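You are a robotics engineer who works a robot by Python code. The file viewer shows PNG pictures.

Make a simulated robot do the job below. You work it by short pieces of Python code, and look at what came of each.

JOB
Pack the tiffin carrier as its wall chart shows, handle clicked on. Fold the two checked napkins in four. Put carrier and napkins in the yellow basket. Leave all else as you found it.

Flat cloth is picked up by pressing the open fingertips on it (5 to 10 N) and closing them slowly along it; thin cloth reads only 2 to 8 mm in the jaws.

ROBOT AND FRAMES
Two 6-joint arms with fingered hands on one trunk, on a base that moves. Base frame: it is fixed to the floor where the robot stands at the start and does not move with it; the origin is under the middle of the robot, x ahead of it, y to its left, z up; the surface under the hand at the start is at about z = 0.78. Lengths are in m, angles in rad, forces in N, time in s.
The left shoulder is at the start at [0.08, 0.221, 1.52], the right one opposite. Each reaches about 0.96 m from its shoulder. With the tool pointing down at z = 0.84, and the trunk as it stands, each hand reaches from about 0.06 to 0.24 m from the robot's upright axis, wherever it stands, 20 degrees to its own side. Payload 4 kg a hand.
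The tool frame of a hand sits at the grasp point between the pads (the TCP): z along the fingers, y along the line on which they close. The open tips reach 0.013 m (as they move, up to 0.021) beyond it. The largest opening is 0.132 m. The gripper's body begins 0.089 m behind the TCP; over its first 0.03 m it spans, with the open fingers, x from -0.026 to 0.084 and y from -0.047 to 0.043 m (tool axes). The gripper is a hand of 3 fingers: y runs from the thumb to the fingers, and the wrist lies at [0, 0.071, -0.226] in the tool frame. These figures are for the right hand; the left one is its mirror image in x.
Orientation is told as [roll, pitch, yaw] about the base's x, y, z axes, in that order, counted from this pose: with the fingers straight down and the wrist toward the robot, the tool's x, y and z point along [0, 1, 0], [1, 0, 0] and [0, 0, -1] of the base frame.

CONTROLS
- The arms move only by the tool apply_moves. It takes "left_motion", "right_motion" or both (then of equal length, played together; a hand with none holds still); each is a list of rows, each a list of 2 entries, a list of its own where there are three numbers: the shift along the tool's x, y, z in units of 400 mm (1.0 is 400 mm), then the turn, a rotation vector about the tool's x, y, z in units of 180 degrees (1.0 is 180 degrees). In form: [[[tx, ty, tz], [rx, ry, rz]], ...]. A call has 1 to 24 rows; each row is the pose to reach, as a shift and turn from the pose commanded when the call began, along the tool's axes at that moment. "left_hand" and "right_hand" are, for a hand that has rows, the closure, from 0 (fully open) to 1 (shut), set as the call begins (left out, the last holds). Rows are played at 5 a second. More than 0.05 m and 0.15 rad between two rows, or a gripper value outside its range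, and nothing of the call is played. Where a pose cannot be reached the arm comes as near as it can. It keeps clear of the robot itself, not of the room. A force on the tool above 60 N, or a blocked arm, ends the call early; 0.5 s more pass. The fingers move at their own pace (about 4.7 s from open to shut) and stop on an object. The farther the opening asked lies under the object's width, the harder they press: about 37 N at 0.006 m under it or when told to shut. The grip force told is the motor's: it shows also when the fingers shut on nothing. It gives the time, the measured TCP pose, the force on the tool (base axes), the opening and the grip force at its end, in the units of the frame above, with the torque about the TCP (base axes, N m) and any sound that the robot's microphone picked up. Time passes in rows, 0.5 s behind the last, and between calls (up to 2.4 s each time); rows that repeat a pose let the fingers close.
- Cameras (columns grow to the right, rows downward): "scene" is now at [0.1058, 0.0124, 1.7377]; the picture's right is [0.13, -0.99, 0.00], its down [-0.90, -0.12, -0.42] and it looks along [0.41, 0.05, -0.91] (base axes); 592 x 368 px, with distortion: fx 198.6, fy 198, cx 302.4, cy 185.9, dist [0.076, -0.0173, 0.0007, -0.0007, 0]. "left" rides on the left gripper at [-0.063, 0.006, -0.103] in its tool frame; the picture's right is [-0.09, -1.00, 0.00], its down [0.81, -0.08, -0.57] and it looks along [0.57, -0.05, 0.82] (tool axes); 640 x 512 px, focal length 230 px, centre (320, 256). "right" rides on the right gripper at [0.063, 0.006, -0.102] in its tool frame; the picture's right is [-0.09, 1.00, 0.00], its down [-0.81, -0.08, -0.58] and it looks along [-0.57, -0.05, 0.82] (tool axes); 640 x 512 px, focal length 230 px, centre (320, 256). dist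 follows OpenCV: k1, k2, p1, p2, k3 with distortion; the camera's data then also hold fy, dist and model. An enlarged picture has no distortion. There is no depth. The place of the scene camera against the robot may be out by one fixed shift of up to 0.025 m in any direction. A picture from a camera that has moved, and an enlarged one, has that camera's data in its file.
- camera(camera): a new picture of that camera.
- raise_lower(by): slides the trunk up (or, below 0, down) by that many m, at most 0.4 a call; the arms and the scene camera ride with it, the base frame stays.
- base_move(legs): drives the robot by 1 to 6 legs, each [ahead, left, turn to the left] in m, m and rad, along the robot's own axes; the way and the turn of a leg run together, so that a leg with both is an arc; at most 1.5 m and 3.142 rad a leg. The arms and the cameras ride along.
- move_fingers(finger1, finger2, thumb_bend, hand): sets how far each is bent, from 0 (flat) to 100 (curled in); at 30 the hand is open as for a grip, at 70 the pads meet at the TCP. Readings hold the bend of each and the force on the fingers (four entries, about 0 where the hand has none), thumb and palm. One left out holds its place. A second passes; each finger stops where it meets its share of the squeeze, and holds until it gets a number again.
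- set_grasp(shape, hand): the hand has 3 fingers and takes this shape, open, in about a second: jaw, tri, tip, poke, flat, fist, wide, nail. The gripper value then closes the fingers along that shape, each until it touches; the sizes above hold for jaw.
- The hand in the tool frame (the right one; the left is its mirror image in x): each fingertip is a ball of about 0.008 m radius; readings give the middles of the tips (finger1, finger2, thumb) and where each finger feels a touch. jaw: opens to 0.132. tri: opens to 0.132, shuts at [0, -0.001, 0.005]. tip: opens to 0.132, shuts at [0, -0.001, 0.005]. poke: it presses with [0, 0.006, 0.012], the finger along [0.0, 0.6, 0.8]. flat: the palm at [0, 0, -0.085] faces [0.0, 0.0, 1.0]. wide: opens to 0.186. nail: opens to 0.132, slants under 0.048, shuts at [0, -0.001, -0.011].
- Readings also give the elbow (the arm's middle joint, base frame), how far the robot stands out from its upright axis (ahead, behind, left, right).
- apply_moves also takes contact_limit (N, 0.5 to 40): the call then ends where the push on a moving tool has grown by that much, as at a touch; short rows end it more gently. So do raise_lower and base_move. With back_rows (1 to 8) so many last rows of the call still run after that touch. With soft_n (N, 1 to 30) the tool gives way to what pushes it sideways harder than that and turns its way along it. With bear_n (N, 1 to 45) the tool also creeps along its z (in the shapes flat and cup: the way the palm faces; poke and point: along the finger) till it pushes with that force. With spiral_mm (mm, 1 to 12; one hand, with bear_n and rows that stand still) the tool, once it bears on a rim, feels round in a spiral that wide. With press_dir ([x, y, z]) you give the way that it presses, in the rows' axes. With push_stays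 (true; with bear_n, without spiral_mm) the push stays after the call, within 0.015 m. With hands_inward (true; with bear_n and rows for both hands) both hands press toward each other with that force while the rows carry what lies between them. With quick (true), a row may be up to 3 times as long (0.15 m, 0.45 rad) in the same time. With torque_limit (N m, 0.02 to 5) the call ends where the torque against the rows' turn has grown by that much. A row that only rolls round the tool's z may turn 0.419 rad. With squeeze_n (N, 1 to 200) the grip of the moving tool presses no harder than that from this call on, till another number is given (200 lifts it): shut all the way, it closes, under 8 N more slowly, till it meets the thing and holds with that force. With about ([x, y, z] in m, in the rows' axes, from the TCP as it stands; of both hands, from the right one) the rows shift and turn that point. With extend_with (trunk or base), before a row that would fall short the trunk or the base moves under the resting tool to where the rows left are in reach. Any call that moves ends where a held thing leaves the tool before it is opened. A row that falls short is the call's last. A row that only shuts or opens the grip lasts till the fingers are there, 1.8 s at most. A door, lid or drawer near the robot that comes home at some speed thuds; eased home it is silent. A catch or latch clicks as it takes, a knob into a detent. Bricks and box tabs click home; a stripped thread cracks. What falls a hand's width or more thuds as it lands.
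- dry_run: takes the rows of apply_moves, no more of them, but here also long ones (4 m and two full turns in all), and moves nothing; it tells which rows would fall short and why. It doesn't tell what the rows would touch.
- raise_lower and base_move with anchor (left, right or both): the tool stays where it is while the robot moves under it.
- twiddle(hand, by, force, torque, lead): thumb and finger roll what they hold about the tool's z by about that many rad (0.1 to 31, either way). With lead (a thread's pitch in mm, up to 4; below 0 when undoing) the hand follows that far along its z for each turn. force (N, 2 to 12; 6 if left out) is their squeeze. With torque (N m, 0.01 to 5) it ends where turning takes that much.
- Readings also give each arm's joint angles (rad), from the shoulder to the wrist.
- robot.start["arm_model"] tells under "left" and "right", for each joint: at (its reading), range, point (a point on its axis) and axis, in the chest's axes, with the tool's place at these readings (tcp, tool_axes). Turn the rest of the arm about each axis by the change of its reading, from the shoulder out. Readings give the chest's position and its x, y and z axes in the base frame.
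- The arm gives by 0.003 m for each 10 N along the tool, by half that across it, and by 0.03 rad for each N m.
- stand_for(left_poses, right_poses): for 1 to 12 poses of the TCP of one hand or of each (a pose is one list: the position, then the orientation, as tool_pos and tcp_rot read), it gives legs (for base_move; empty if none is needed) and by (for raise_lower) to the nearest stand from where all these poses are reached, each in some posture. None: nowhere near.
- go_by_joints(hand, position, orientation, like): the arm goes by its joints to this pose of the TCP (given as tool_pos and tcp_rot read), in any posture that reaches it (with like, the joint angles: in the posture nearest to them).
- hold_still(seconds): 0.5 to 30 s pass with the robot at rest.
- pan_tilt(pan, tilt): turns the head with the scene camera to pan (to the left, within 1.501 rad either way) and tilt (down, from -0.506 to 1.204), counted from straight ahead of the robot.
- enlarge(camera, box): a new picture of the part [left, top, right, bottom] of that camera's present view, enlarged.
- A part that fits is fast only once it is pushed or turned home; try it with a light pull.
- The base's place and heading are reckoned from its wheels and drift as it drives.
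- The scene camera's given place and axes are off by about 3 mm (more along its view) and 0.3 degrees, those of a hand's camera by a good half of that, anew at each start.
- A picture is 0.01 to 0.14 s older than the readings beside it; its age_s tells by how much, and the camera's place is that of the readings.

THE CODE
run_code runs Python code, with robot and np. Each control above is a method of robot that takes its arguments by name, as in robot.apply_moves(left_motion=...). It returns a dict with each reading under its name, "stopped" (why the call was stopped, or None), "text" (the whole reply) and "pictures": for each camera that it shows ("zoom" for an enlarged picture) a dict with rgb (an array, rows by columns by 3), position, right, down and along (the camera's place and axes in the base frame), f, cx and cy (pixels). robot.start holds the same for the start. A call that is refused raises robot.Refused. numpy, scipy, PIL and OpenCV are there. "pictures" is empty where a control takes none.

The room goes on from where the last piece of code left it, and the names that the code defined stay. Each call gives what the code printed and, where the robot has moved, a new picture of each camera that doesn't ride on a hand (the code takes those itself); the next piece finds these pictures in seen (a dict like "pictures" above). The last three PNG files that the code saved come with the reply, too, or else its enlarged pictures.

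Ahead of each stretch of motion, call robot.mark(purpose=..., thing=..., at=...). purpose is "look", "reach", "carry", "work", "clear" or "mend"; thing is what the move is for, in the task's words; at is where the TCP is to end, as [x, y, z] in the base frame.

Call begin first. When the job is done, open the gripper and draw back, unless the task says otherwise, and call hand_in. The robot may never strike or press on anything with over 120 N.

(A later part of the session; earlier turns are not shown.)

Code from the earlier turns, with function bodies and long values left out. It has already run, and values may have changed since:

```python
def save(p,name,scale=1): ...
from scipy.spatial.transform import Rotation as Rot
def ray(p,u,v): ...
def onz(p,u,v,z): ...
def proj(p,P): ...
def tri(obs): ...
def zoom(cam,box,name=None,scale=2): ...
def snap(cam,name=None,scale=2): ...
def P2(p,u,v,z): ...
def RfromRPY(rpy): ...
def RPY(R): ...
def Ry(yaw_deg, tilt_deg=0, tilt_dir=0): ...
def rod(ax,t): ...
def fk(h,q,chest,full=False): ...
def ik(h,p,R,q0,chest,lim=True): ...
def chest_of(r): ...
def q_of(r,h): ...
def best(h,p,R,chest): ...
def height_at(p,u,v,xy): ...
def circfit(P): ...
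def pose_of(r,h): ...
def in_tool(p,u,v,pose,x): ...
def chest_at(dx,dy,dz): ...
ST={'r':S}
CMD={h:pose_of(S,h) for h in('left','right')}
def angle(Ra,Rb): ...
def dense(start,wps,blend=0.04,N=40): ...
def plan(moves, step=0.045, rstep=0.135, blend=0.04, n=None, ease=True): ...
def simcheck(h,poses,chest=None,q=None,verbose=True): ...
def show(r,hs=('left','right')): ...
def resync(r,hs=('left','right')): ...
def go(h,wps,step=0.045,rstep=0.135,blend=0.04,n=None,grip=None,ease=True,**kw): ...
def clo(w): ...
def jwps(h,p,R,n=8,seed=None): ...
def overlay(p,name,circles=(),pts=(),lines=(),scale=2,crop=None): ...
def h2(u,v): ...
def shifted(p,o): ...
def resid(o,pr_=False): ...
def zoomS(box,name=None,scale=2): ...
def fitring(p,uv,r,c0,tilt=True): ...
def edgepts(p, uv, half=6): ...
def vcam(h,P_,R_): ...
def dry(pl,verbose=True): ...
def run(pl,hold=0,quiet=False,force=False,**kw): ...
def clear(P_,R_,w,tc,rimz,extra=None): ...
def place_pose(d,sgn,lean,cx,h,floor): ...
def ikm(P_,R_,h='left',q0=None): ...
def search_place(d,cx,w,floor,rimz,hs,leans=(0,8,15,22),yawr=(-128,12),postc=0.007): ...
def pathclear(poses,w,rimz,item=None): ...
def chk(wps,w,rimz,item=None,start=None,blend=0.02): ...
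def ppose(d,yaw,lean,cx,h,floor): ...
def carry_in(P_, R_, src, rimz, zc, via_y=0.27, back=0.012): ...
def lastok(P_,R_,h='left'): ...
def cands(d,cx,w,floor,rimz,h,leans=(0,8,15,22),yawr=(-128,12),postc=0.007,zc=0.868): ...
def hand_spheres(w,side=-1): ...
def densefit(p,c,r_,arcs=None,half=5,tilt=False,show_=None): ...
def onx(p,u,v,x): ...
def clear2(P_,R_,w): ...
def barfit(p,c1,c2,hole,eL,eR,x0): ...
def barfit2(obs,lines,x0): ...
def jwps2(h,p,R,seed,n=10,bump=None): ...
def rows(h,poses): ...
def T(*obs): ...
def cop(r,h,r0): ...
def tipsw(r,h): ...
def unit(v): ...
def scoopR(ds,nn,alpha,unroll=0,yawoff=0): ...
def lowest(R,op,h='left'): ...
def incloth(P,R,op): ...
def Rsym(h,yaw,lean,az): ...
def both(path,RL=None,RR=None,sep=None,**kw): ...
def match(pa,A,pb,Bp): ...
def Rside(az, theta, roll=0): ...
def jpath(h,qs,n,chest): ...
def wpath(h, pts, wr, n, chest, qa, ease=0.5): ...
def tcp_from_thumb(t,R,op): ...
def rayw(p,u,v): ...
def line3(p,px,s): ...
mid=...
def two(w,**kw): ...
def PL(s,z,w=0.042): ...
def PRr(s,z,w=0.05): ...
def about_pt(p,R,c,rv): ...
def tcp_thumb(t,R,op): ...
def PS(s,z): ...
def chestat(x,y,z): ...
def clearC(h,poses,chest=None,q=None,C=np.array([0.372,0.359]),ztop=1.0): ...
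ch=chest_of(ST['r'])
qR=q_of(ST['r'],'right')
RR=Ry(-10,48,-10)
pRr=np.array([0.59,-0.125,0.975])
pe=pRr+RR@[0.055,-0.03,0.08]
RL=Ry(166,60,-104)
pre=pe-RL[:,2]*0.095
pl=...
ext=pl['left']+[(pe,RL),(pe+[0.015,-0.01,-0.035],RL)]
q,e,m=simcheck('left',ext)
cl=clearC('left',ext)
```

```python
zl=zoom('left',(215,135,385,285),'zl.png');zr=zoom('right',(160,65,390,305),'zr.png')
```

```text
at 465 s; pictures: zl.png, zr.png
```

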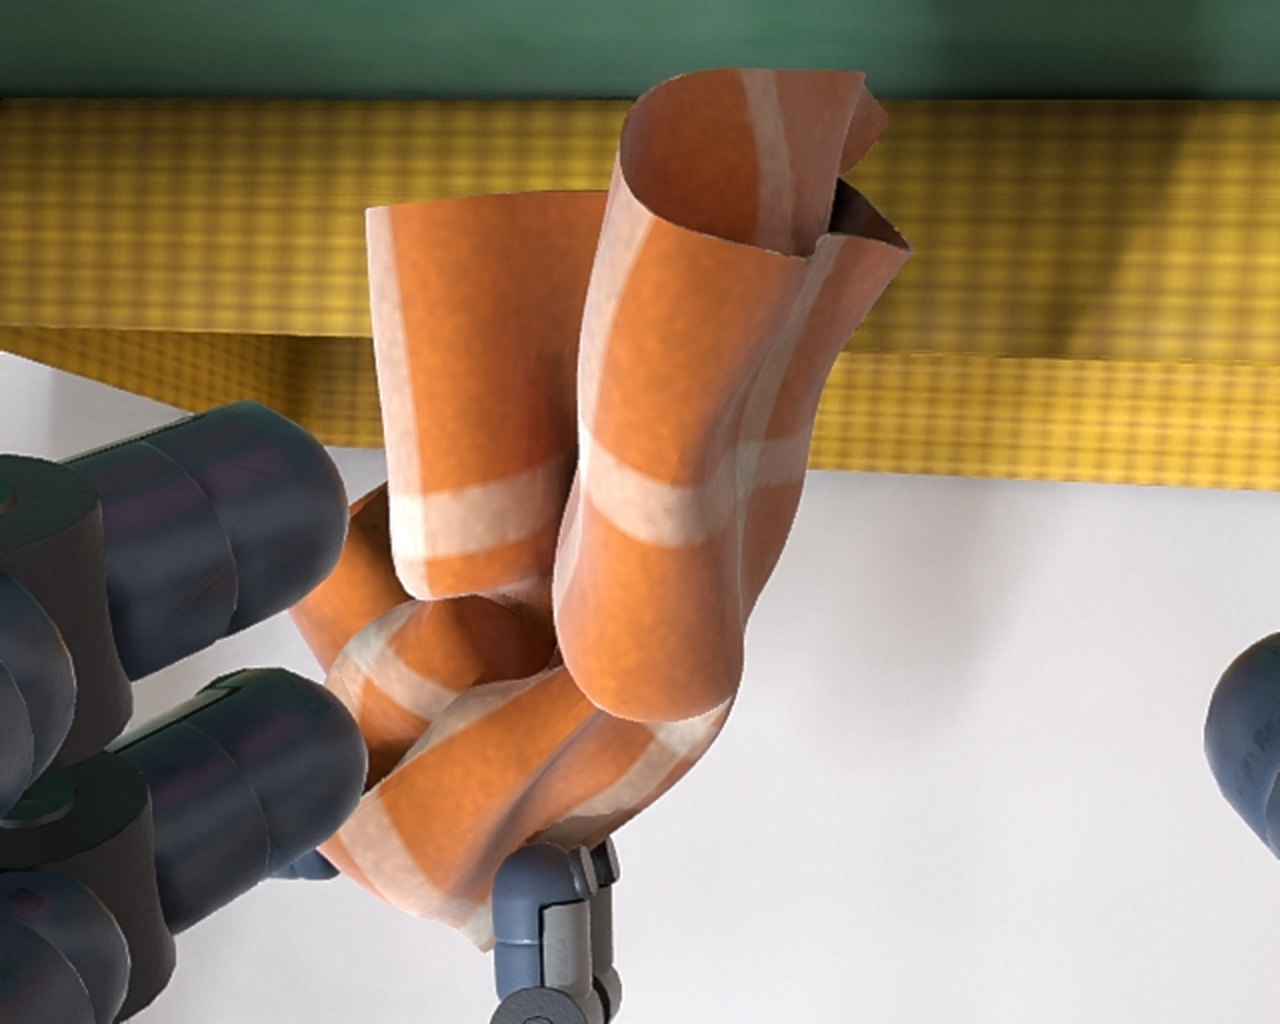

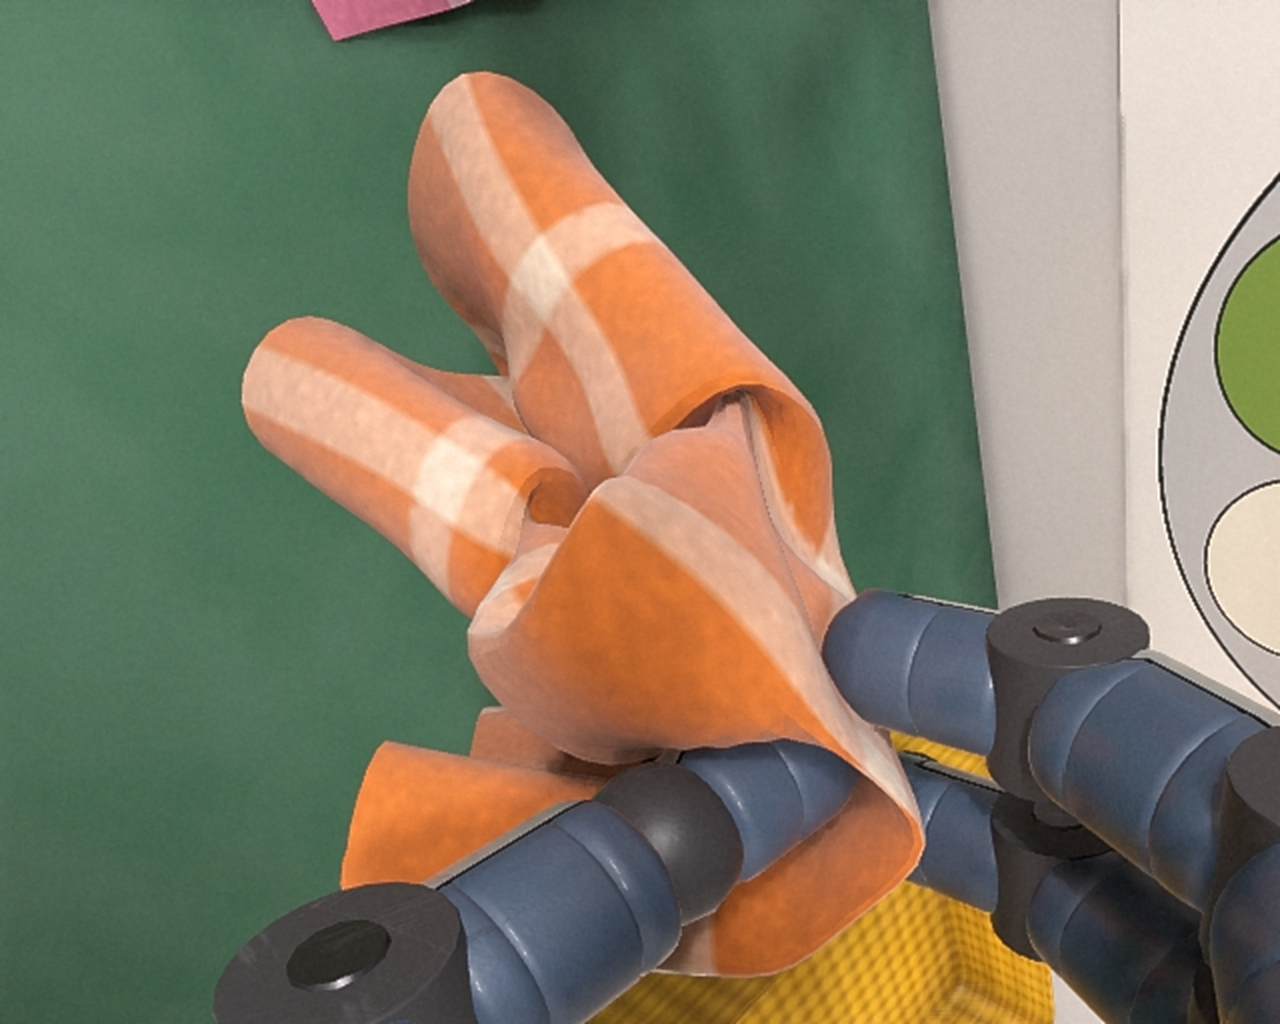

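```python
pT,RT=pose_of(ST['r'],'right');pLf,RLf=pose_of(ST['r'],'left')
F={}
for nm,a,b in [('bot end',(378,208),(255,372)),('top end',(640,205),(450,88)),('bot cross',(412,530),(445,480)),('top cross',(592,470),(540,275)),('top kink',(650,720),(740,388)),('bot kink',(425,598),(530,490)),('centre',(365,800),(610,485))]:
    X,res=T((zl,*a),(zr,*b));F[nm]=X;print(nm,X,res,'rel',(X-pT).round(3),'toolR',(RT.T@(X-pT)).round(3),'toolL',(RLf.T@(X-pLf)).round(3))
print(RLf.round(2))
```

```text
bot end [ 0.5808 -0.0822  0.8836] [0.0007, 0.0007] rel [-0.008  0.043 -0.093] toolR [ 0.041 -0.079  0.05 ] toolL [-0.005  0.055  0.117]
top end [ 0.6246 -0.0585  0.8896] [0.0006, 0.0006] rel [ 0.036  0.066 -0.087] toolR [ 0.072 -0.049  0.075] toolL [-0.016  0.018  0.085]
bot cross [ 0.5826 -0.0939  0.9245] [0.0011, 0.0011] rel [-0.006  0.031 -0.052] toolR [ 0.03  -0.046  0.026] toolL [0.036 0.05  0.106]
top cross [ 0.6129 -0.0796  0.9161] [0.0019, 0.0019] rel [ 0.024  0.045 -0.06 ] toolR [ 0.049 -0.034  0.052] toolL [0.018 0.024 0.092]
top kink [ 0.6182 -0.0946  0.9472] [0.0031, 0.0031] rel [ 0.03   0.03  -0.029] toolR [ 0.035 -0.006  0.037] toolL [0.052 0.015 0.088]
bot kink [ 0.5861 -0.0954  0.9349] [0.0006, 0.0006] rel [-0.002  0.03  -0.041] toolR [ 0.029 -0.036  0.022] toolL [0.046 0.046 0.102]
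centre [ 0.5811 -0.0882  0.9635] [0.0005, 0.0005] rel [-0.007  0.037 -0.013] toolR [ 0.035 -0.019 -0.002] toolL [0.068 0.053 0.082]
[[-0.12 -0.97 -0.21]
 [-0.49  0.24 -0.84]
 [ 0.87 -0.   -0.5 ]]
at 465 s; pictures: none, as the robot has not moved
```

```python
RL=Ry(162,50,-108);pe=np.array([0.604,-0.095,0.897])
pl=plan({'left':[(pe-RL[:,2]*0.05,RL),(pe,RL)]},step=0.016,blend=0.03)
q,e,m=simcheck('left',pl['left']);cl=clearC('left',pl['left']);print(cl)
RL2=Ry(162,70,-108);simcheck('left',[(pe+[0.005,-0.02,-0.025],RL2)],q=q);print(clearC('left',[(pe+[0.005,-0.02,-0.025],RL2)],q=q))
assert e<0.003 and cl>0.088
robot.mark(purpose='reach',thing='orange napkin (crease ends)',at=list(pe.round(3)))
r=run(pl,left_hand=clo(0.08))
pL=snap('left','l.png');pR=snap('right','r.png')
```

```text
left rows 9 err 0.0001 margin 0.01 jump 0.06 q [-0.17  0.41  1.09  0.98 -0.95  2.97] worst [ 0.61 -0.07  0.92] [-0.11  0.42  1.15  0.96 -1.03  2.99]
0.113
left rows 1 err 0.0008 margin 0.18 jump 0.88 q [-0.13  0.74  0.21  1.67 -0.98  2.34] worst [ 0.61 -0.12  0.87] [-0.13  0.74  0.21  1.67 -0.98  2.34]
0.164
left pos [ 0.6042 -0.0964  0.8965] rot [ 50.    0.1 162.1] F [1.8, 1.1, 0.0] T [-0.07, 0.22, -0.17] open 0.0793 grip 0.1 ff [0.0, 0.0, 0.0, 0.0, 0.1, 0.0] err [ 0.0002 -0.0014 -0.0005] 0.003
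t 467.4 stopped None ["left joints allow a turn about the tool's z of: [1.047, 0.0]"] chest z 1.4298
at 467 s; pictures: scene, l.png, r.png
```

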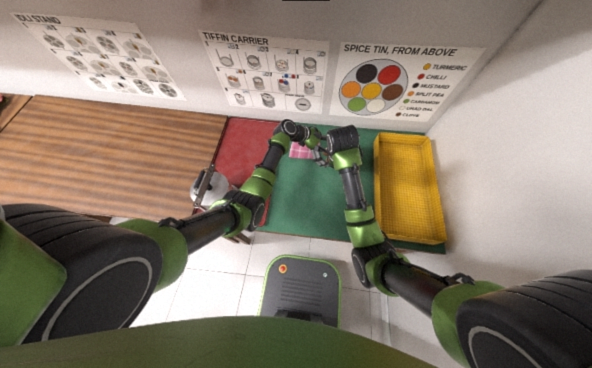

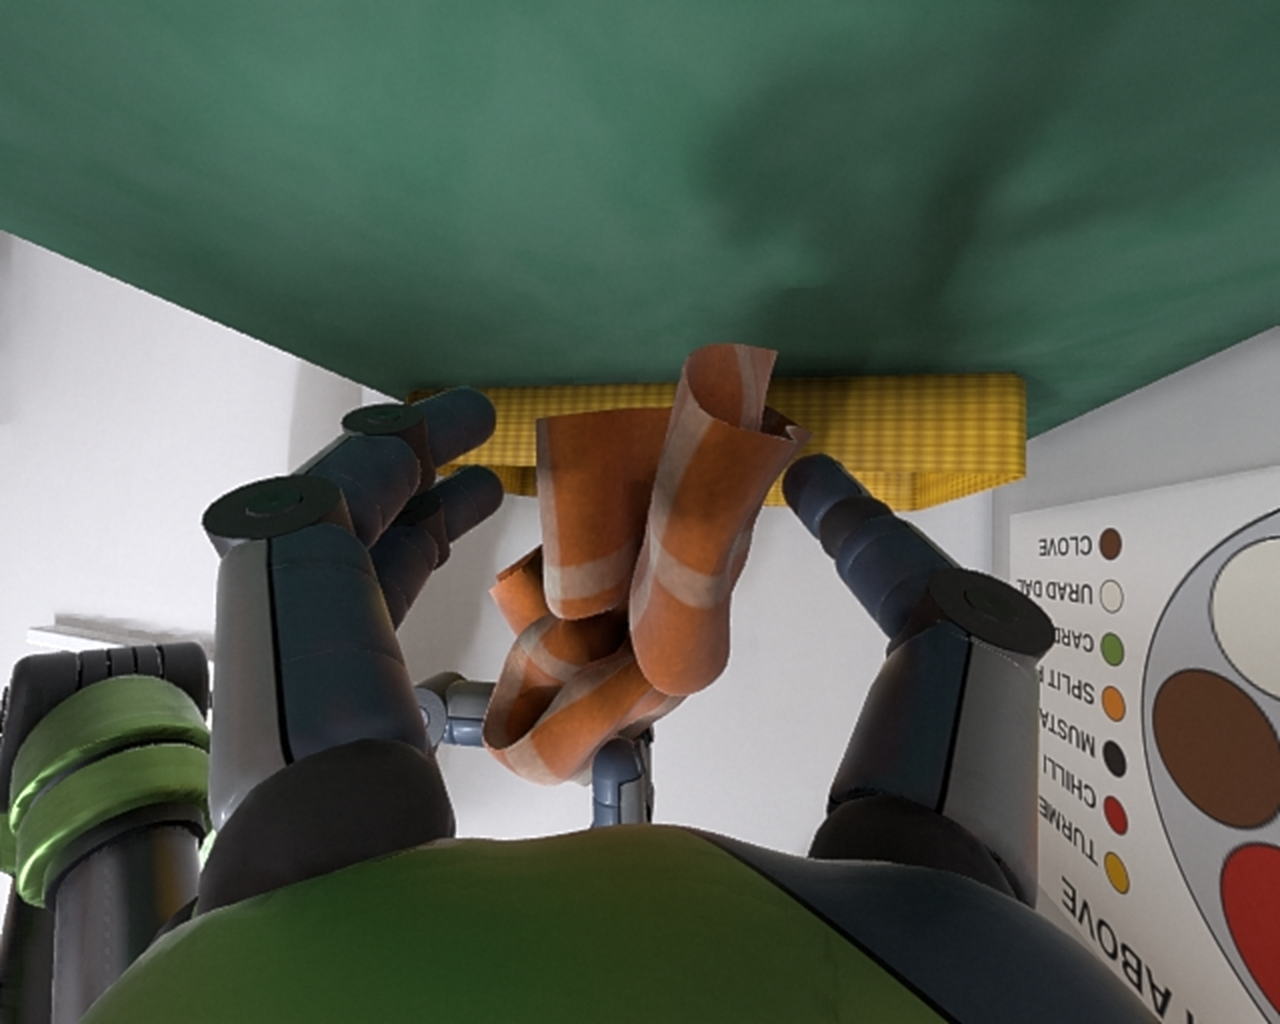

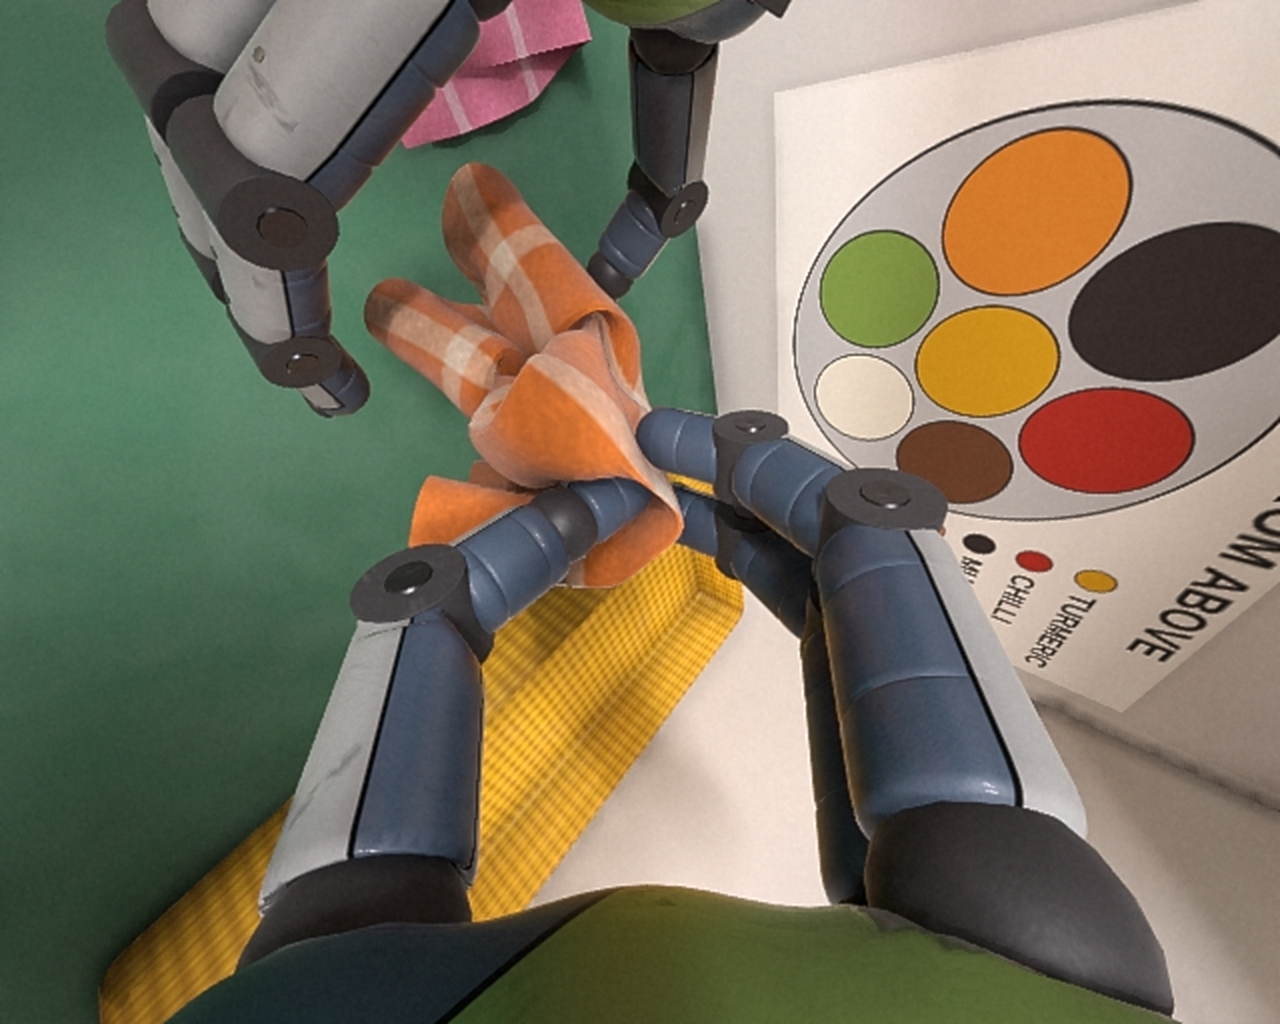

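```python
pe2=pe+[0.001,0.004,-0.002]
r=run({'left':[(pe2,RL)]*2},left_hand=1.0,squeeze_n=12)
r=robot.hold_still(seconds=0.6);ST['r']=r;show(r)
zl=zoom('left',(200,150,440,420),'zl.png');pR=snap('right','r.png')
```

```text
left pos [ 0.6049 -0.0915  0.8948] rot [ 50.    0.1 162.2] F [2.1, 0.6, -0.5] T [-0.08, 0.21, -0.23] open 0.0289 grip 0.1 ff [0.1, 0.0, 0.0, 0.0, 0.0, 0.0] err [-0.0001 -0.0005 -0.0002] 0.004
t 469.4 stopped None ["left joints allow a turn about the tool's z of: [1.047, 0.0]"] chest z 1.4298
left pos [ 0.6049 -0.0916  0.8948] rot [ 50.    0.1 162.2] F [2.1, 0.3, -0.2] T [-0.02, 0.22, -0.24] open 0.0 grip 0.0 ff [0.0, 0.1, 0.1, 0.0, 0.1, 0.0] err [-0.0001 -0.0006 -0.0002] 0.004
right pos [ 0.5887 -0.1252  0.9762] rot [ -0.2 -48.2  -9.9] F [0.9, -1.6, 0.3] T [0.18, 0.25, 0.16] open 0.0062 grip 20.0 ff [0.0, 0.1, 0.0, 0.0, 0.0, 0.1] err [-0.0013 -0.0002  0.0012] 0.004
t 470.3 stopped None [] chest z 1.4298
at 471 s; pictures: scene, zl.png, r.png
```

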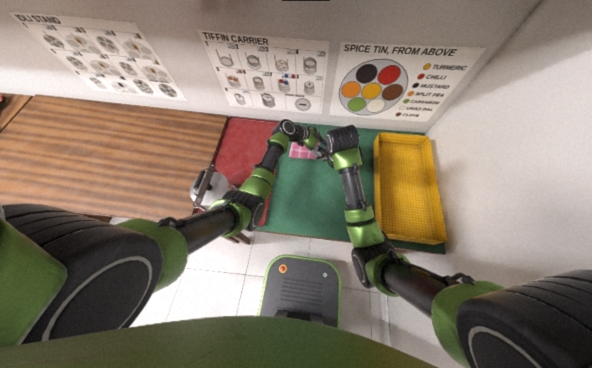

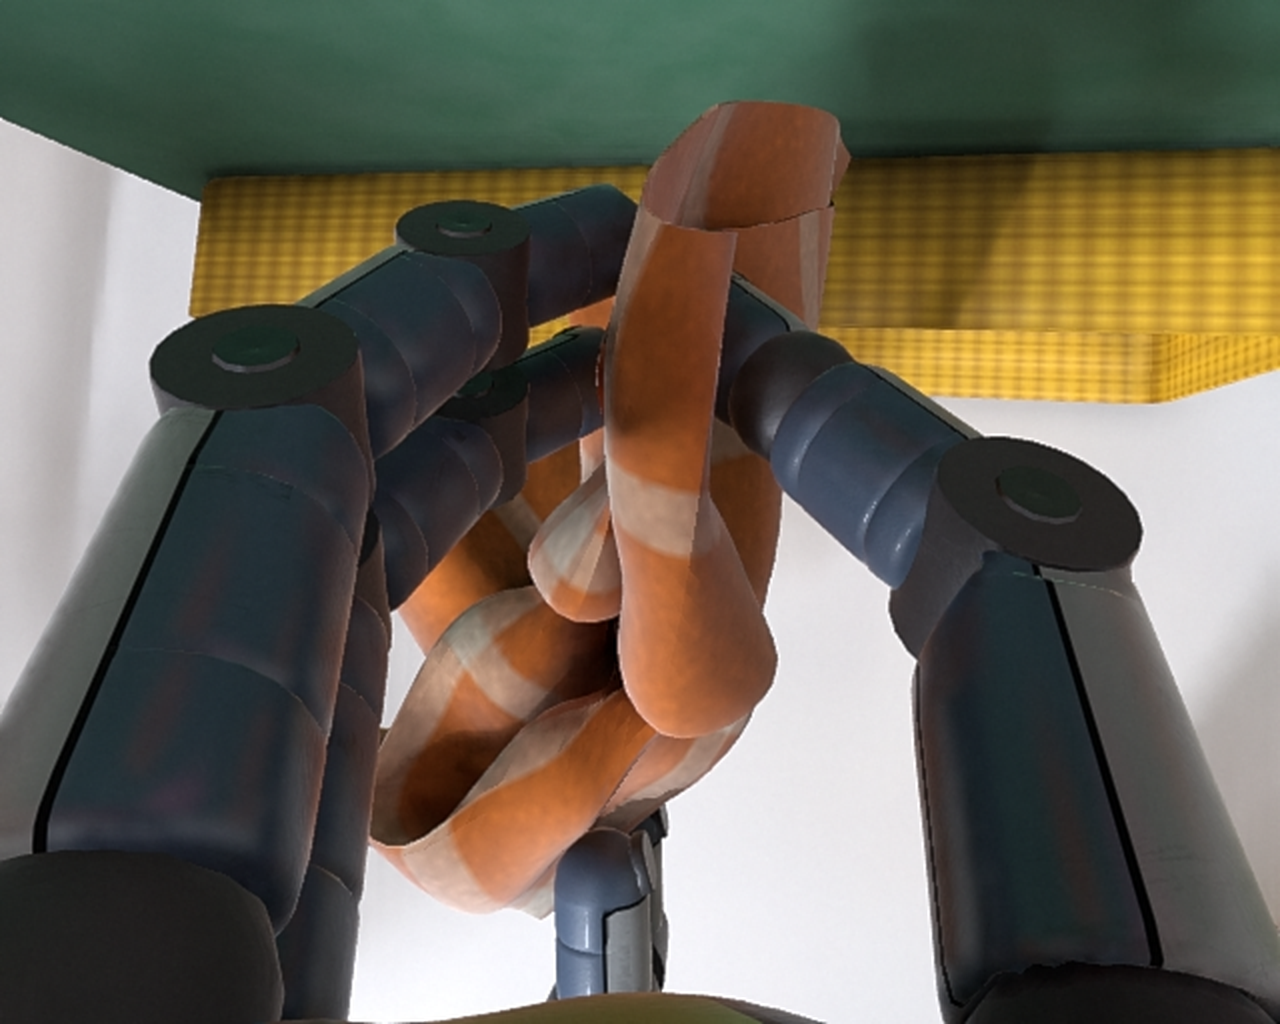

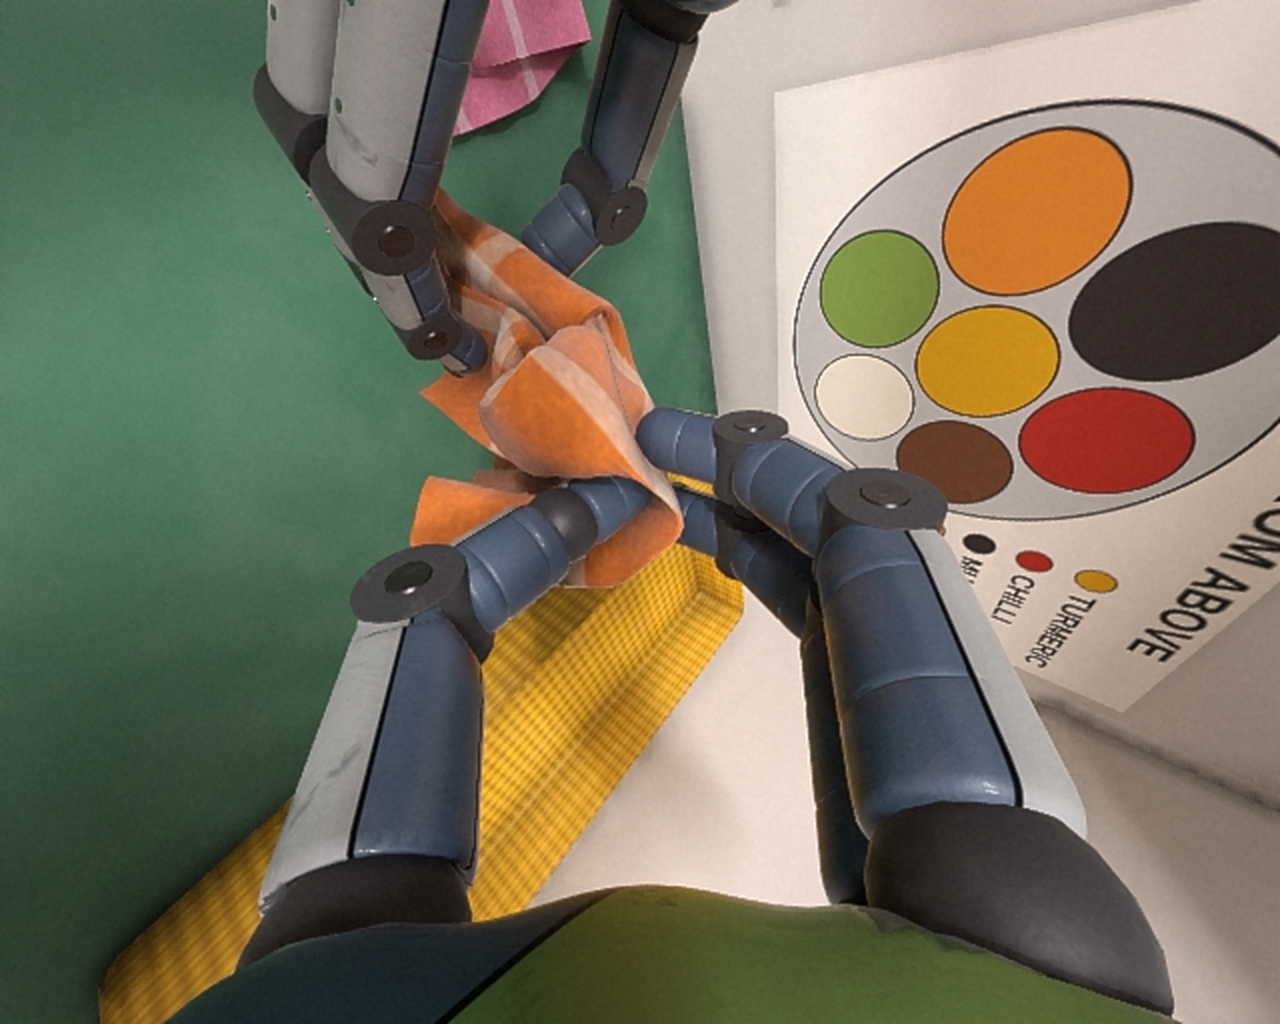

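```python
robot.mark(purpose='work',thing='orange napkin (draw the crease straight)',at=[0.612,-0.105,0.868])
RL2=Ry(164,66,-106)
r=go('left',[((0.610,-0.103,0.878),RL2)],step=0.006,rstep=0.06,ease=False,contact_limit=3.5)
zl=zoom('left',(200,150,440,420),'zl.png');pR=snap('right','r.png');show(r,['right'])
print(np.linalg.norm(np.array(r['left_tool_pos'])-r['right_tool_pos']))
```

```text
left pos [ 0.6111 -0.1033  0.8775] rot [ 65.7   0.4 164.1] F [1.8, 1.2, 2.2] T [-0.05, 0.14, -0.25] open 0.0 grip 12.4 ff [0.1, 0.0, 0.0, 0.0, 0.0, 0.0] err [ 0.0011 -0.0003 -0.0005] 0.009
t 472.9 stopped None ["left joints allow a turn about the tool's z of: [0.349, -0.175]"] chest z 1.4298
right pos [ 0.589  -0.1253  0.9754] rot [ -0.3 -48.1  -9.9] F [1.0, -2.1, -1.6] T [0.2, 0.22, 0.2] open 0.0062 grip 19.8 ff [0.1, 0.0, 0.0, 0.1, 0.1, 0.0] err [-0.001  -0.0003  0.0004] 0.005
t 472.9 stopped None ["left joints allow a turn about the tool's z of: [0.349, -0.175]"] chest z 1.4298
0.10274638679778486
at 474 s; pictures: scene, zl.png, r.png
```

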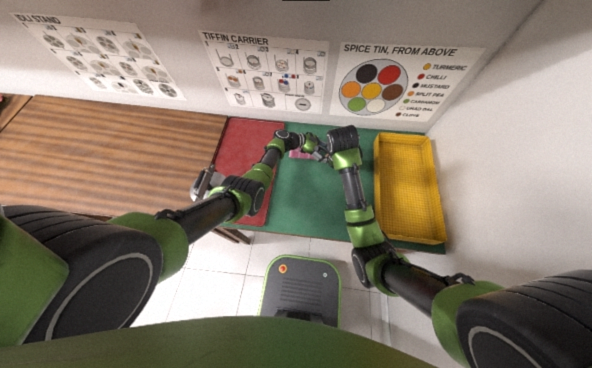

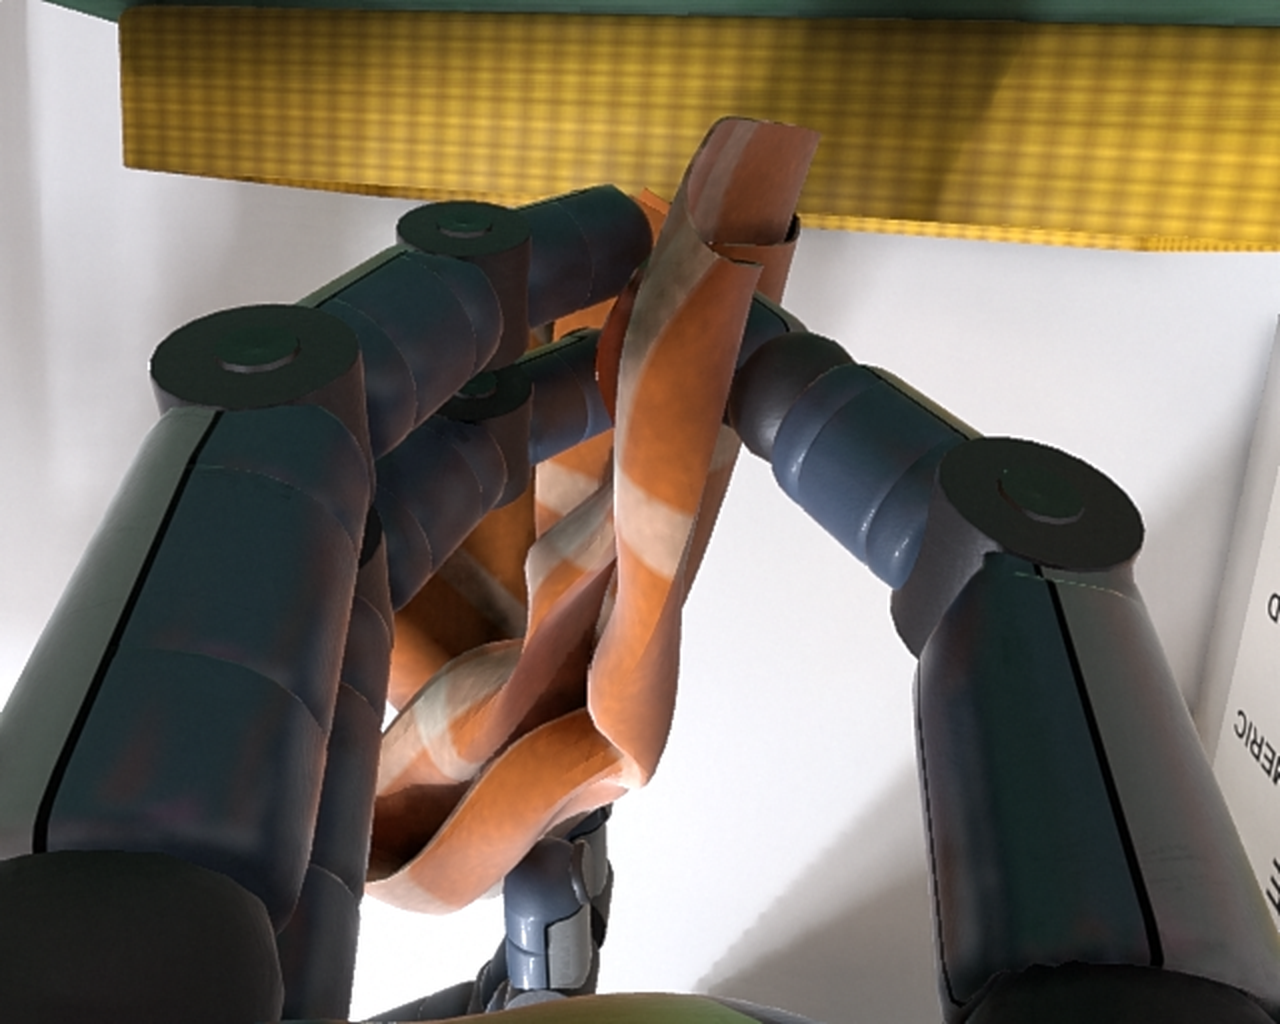

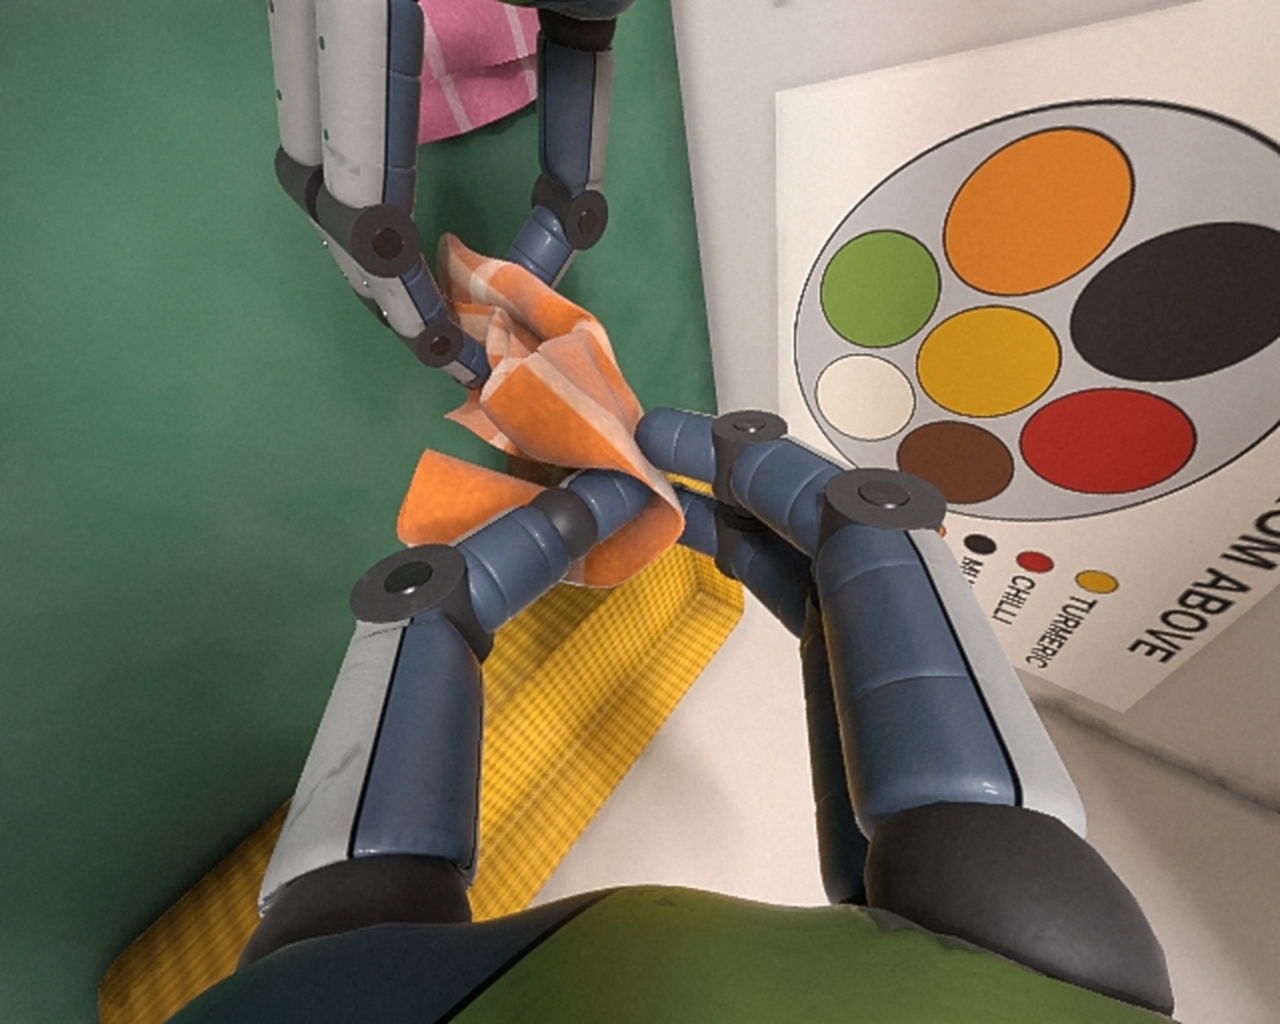

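```python
p,R=CMD['right']
R2=Rot.from_rotvec(np.array([1,-0.2,0])/1.02*np.radians(18)).as_matrix()@R
pl=plan({'right':[(p+[-0.001,0,0.002],R2)]},rstep=0.07,ease=False)
simcheck('right',pl['right'])
r=run(pl,contact_limit=3.5)
zl=zoom('left',(200,150,440,420),'zl.png');pR=snap('right','r.png');show(r,['left'])
```

```text
right rows 5 err 0.0000 margin 0.14 jump 0.06 q [-0.25  0.09  1.92  0.22 -1.73  0.51] worst [ 0.59 -0.12  0.98] [-0.36  0.16  1.86 -0.02 -1.86  0.53]
right pos [ 0.5878 -0.1264  0.9772] rot [ 25.6 -45.8 -28.9] F [1.9, -2.2, -3.8] T [0.12, 0.24, 0.29] open 0.006 grip 20.0 ff [0.0, 0.0, 0.0, 0.0, 0.1, 0.0] err [-0.0012 -0.0014  0.0002] 0.009
t 475.2 stopped None ["right joints allow a turn about the tool's z of: [2.269, -3.665]"] chest z 1.4298
left pos [ 0.6107 -0.1036  0.8778] rot [ 65.7   0.4 164.2] F [1.7, 1.3, 3.8] T [-0.07, 0.16, -0.29] open 0.0 grip 12.1 ff [0.0, 0.0, 0.0, 0.0, 0.0, 0.0] err [ 0.0007 -0.0006 -0.0002] 0.009
t 475.2 stopped None ["right joints allow a turn about the tool's z of: [2.269, -3.665]"] chest z 1.4298
at 475 s; pictures: scene, zl.png, r.png
```

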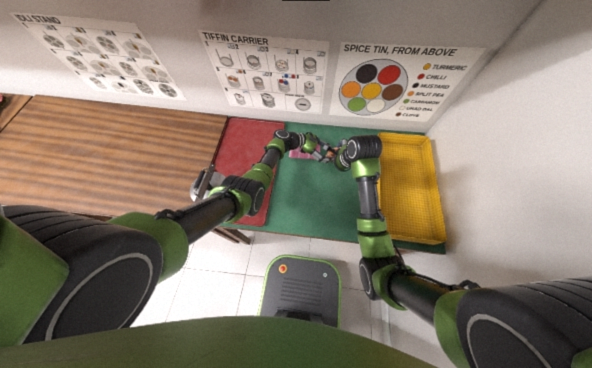

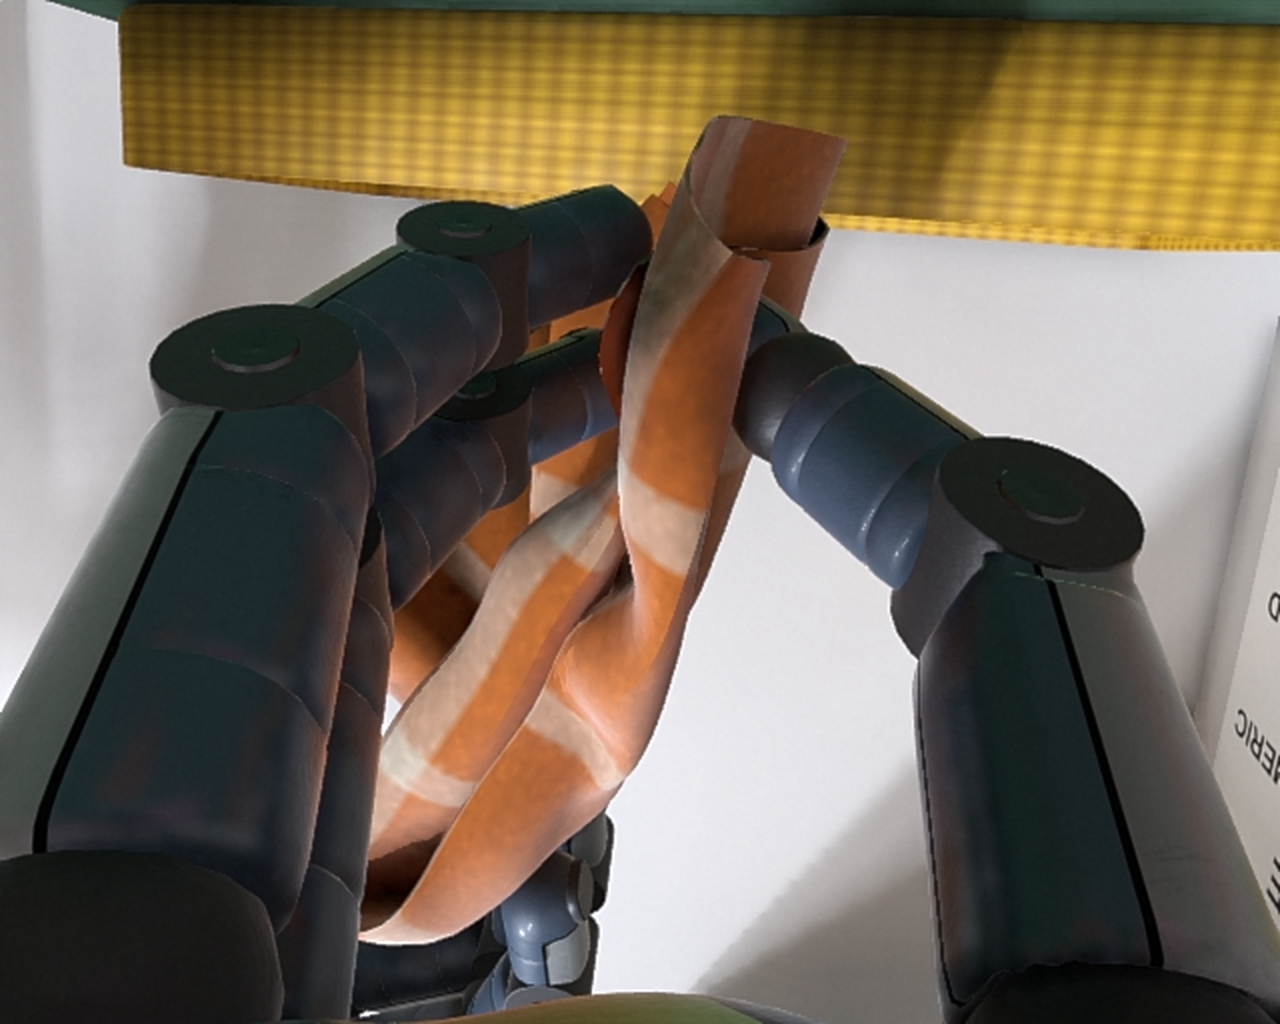

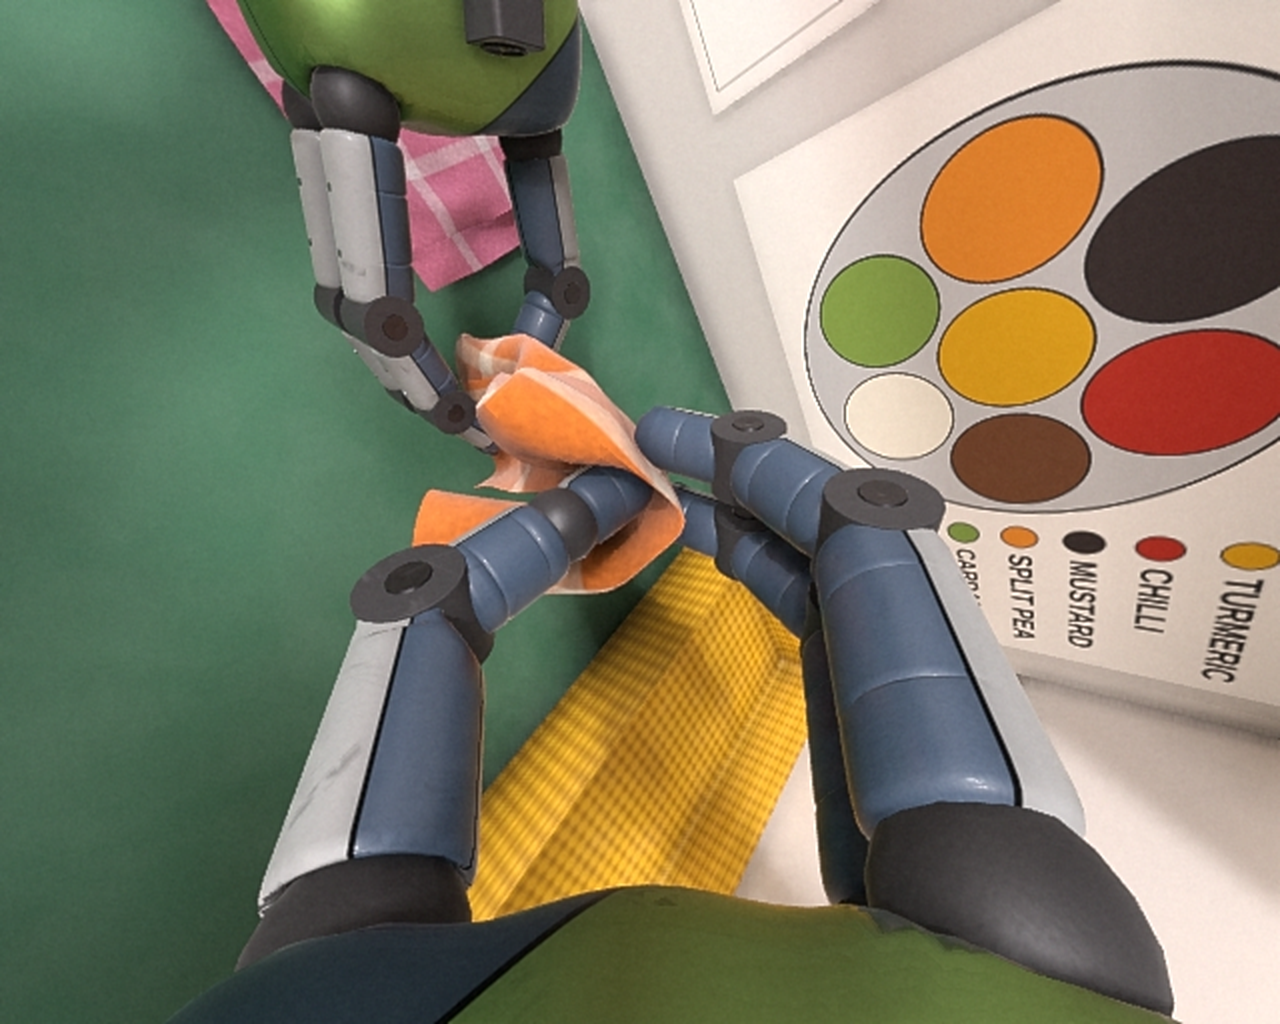

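```python
p,R=CMD['left']
robot.mark(purpose='clear',thing='orange napkin (crease ends)',at=[0.64,0.02,0.915])
r=run({'left':[(p+[0,0,0.003],R)]*5},left_hand=clo(0.045),quiet=True)
pl=plan({'left':[(p+[0.012,0.045,0.012],R),((0.64,0.02,0.915),Ry(160,60,-105))]},step=0.03,blend=0.03)
simcheck('left',pl['left']);print(clearC('left',pl['left']))
r=run(pl)
zl=zoom('left',(200,130,440,360),'zl.png');pR=snap('right','r.png')
```

```text
left rows 6 err 0.0001 margin 0.33 jump 0.05 q [ 0.09  0.54  0.83  1.29 -1.14  2.66] worst [ 0.63 -0.01  0.9 ] [ 0.04  0.53  0.78  1.33 -1.08  2.67]
0.092
left pos [0.6395 0.0195 0.9149] rot [ 59.9   4.6 162.8] F [1.8, 0.3, -0.1] T [-0.02, 0.12, -0.22] open 0.0442 grip 0.1 ff [0.1, 0.0, 0.0, 0.1, 0.1, 0.0] err [-0.0005 -0.0005 -0.0001] 0.007
t 478.9 stopped None ["left joints allow a turn about the tool's z of: [0.524, -0.175]"] chest z 1.4298
at 479 s; pictures: scene, zl.png, r.png
```

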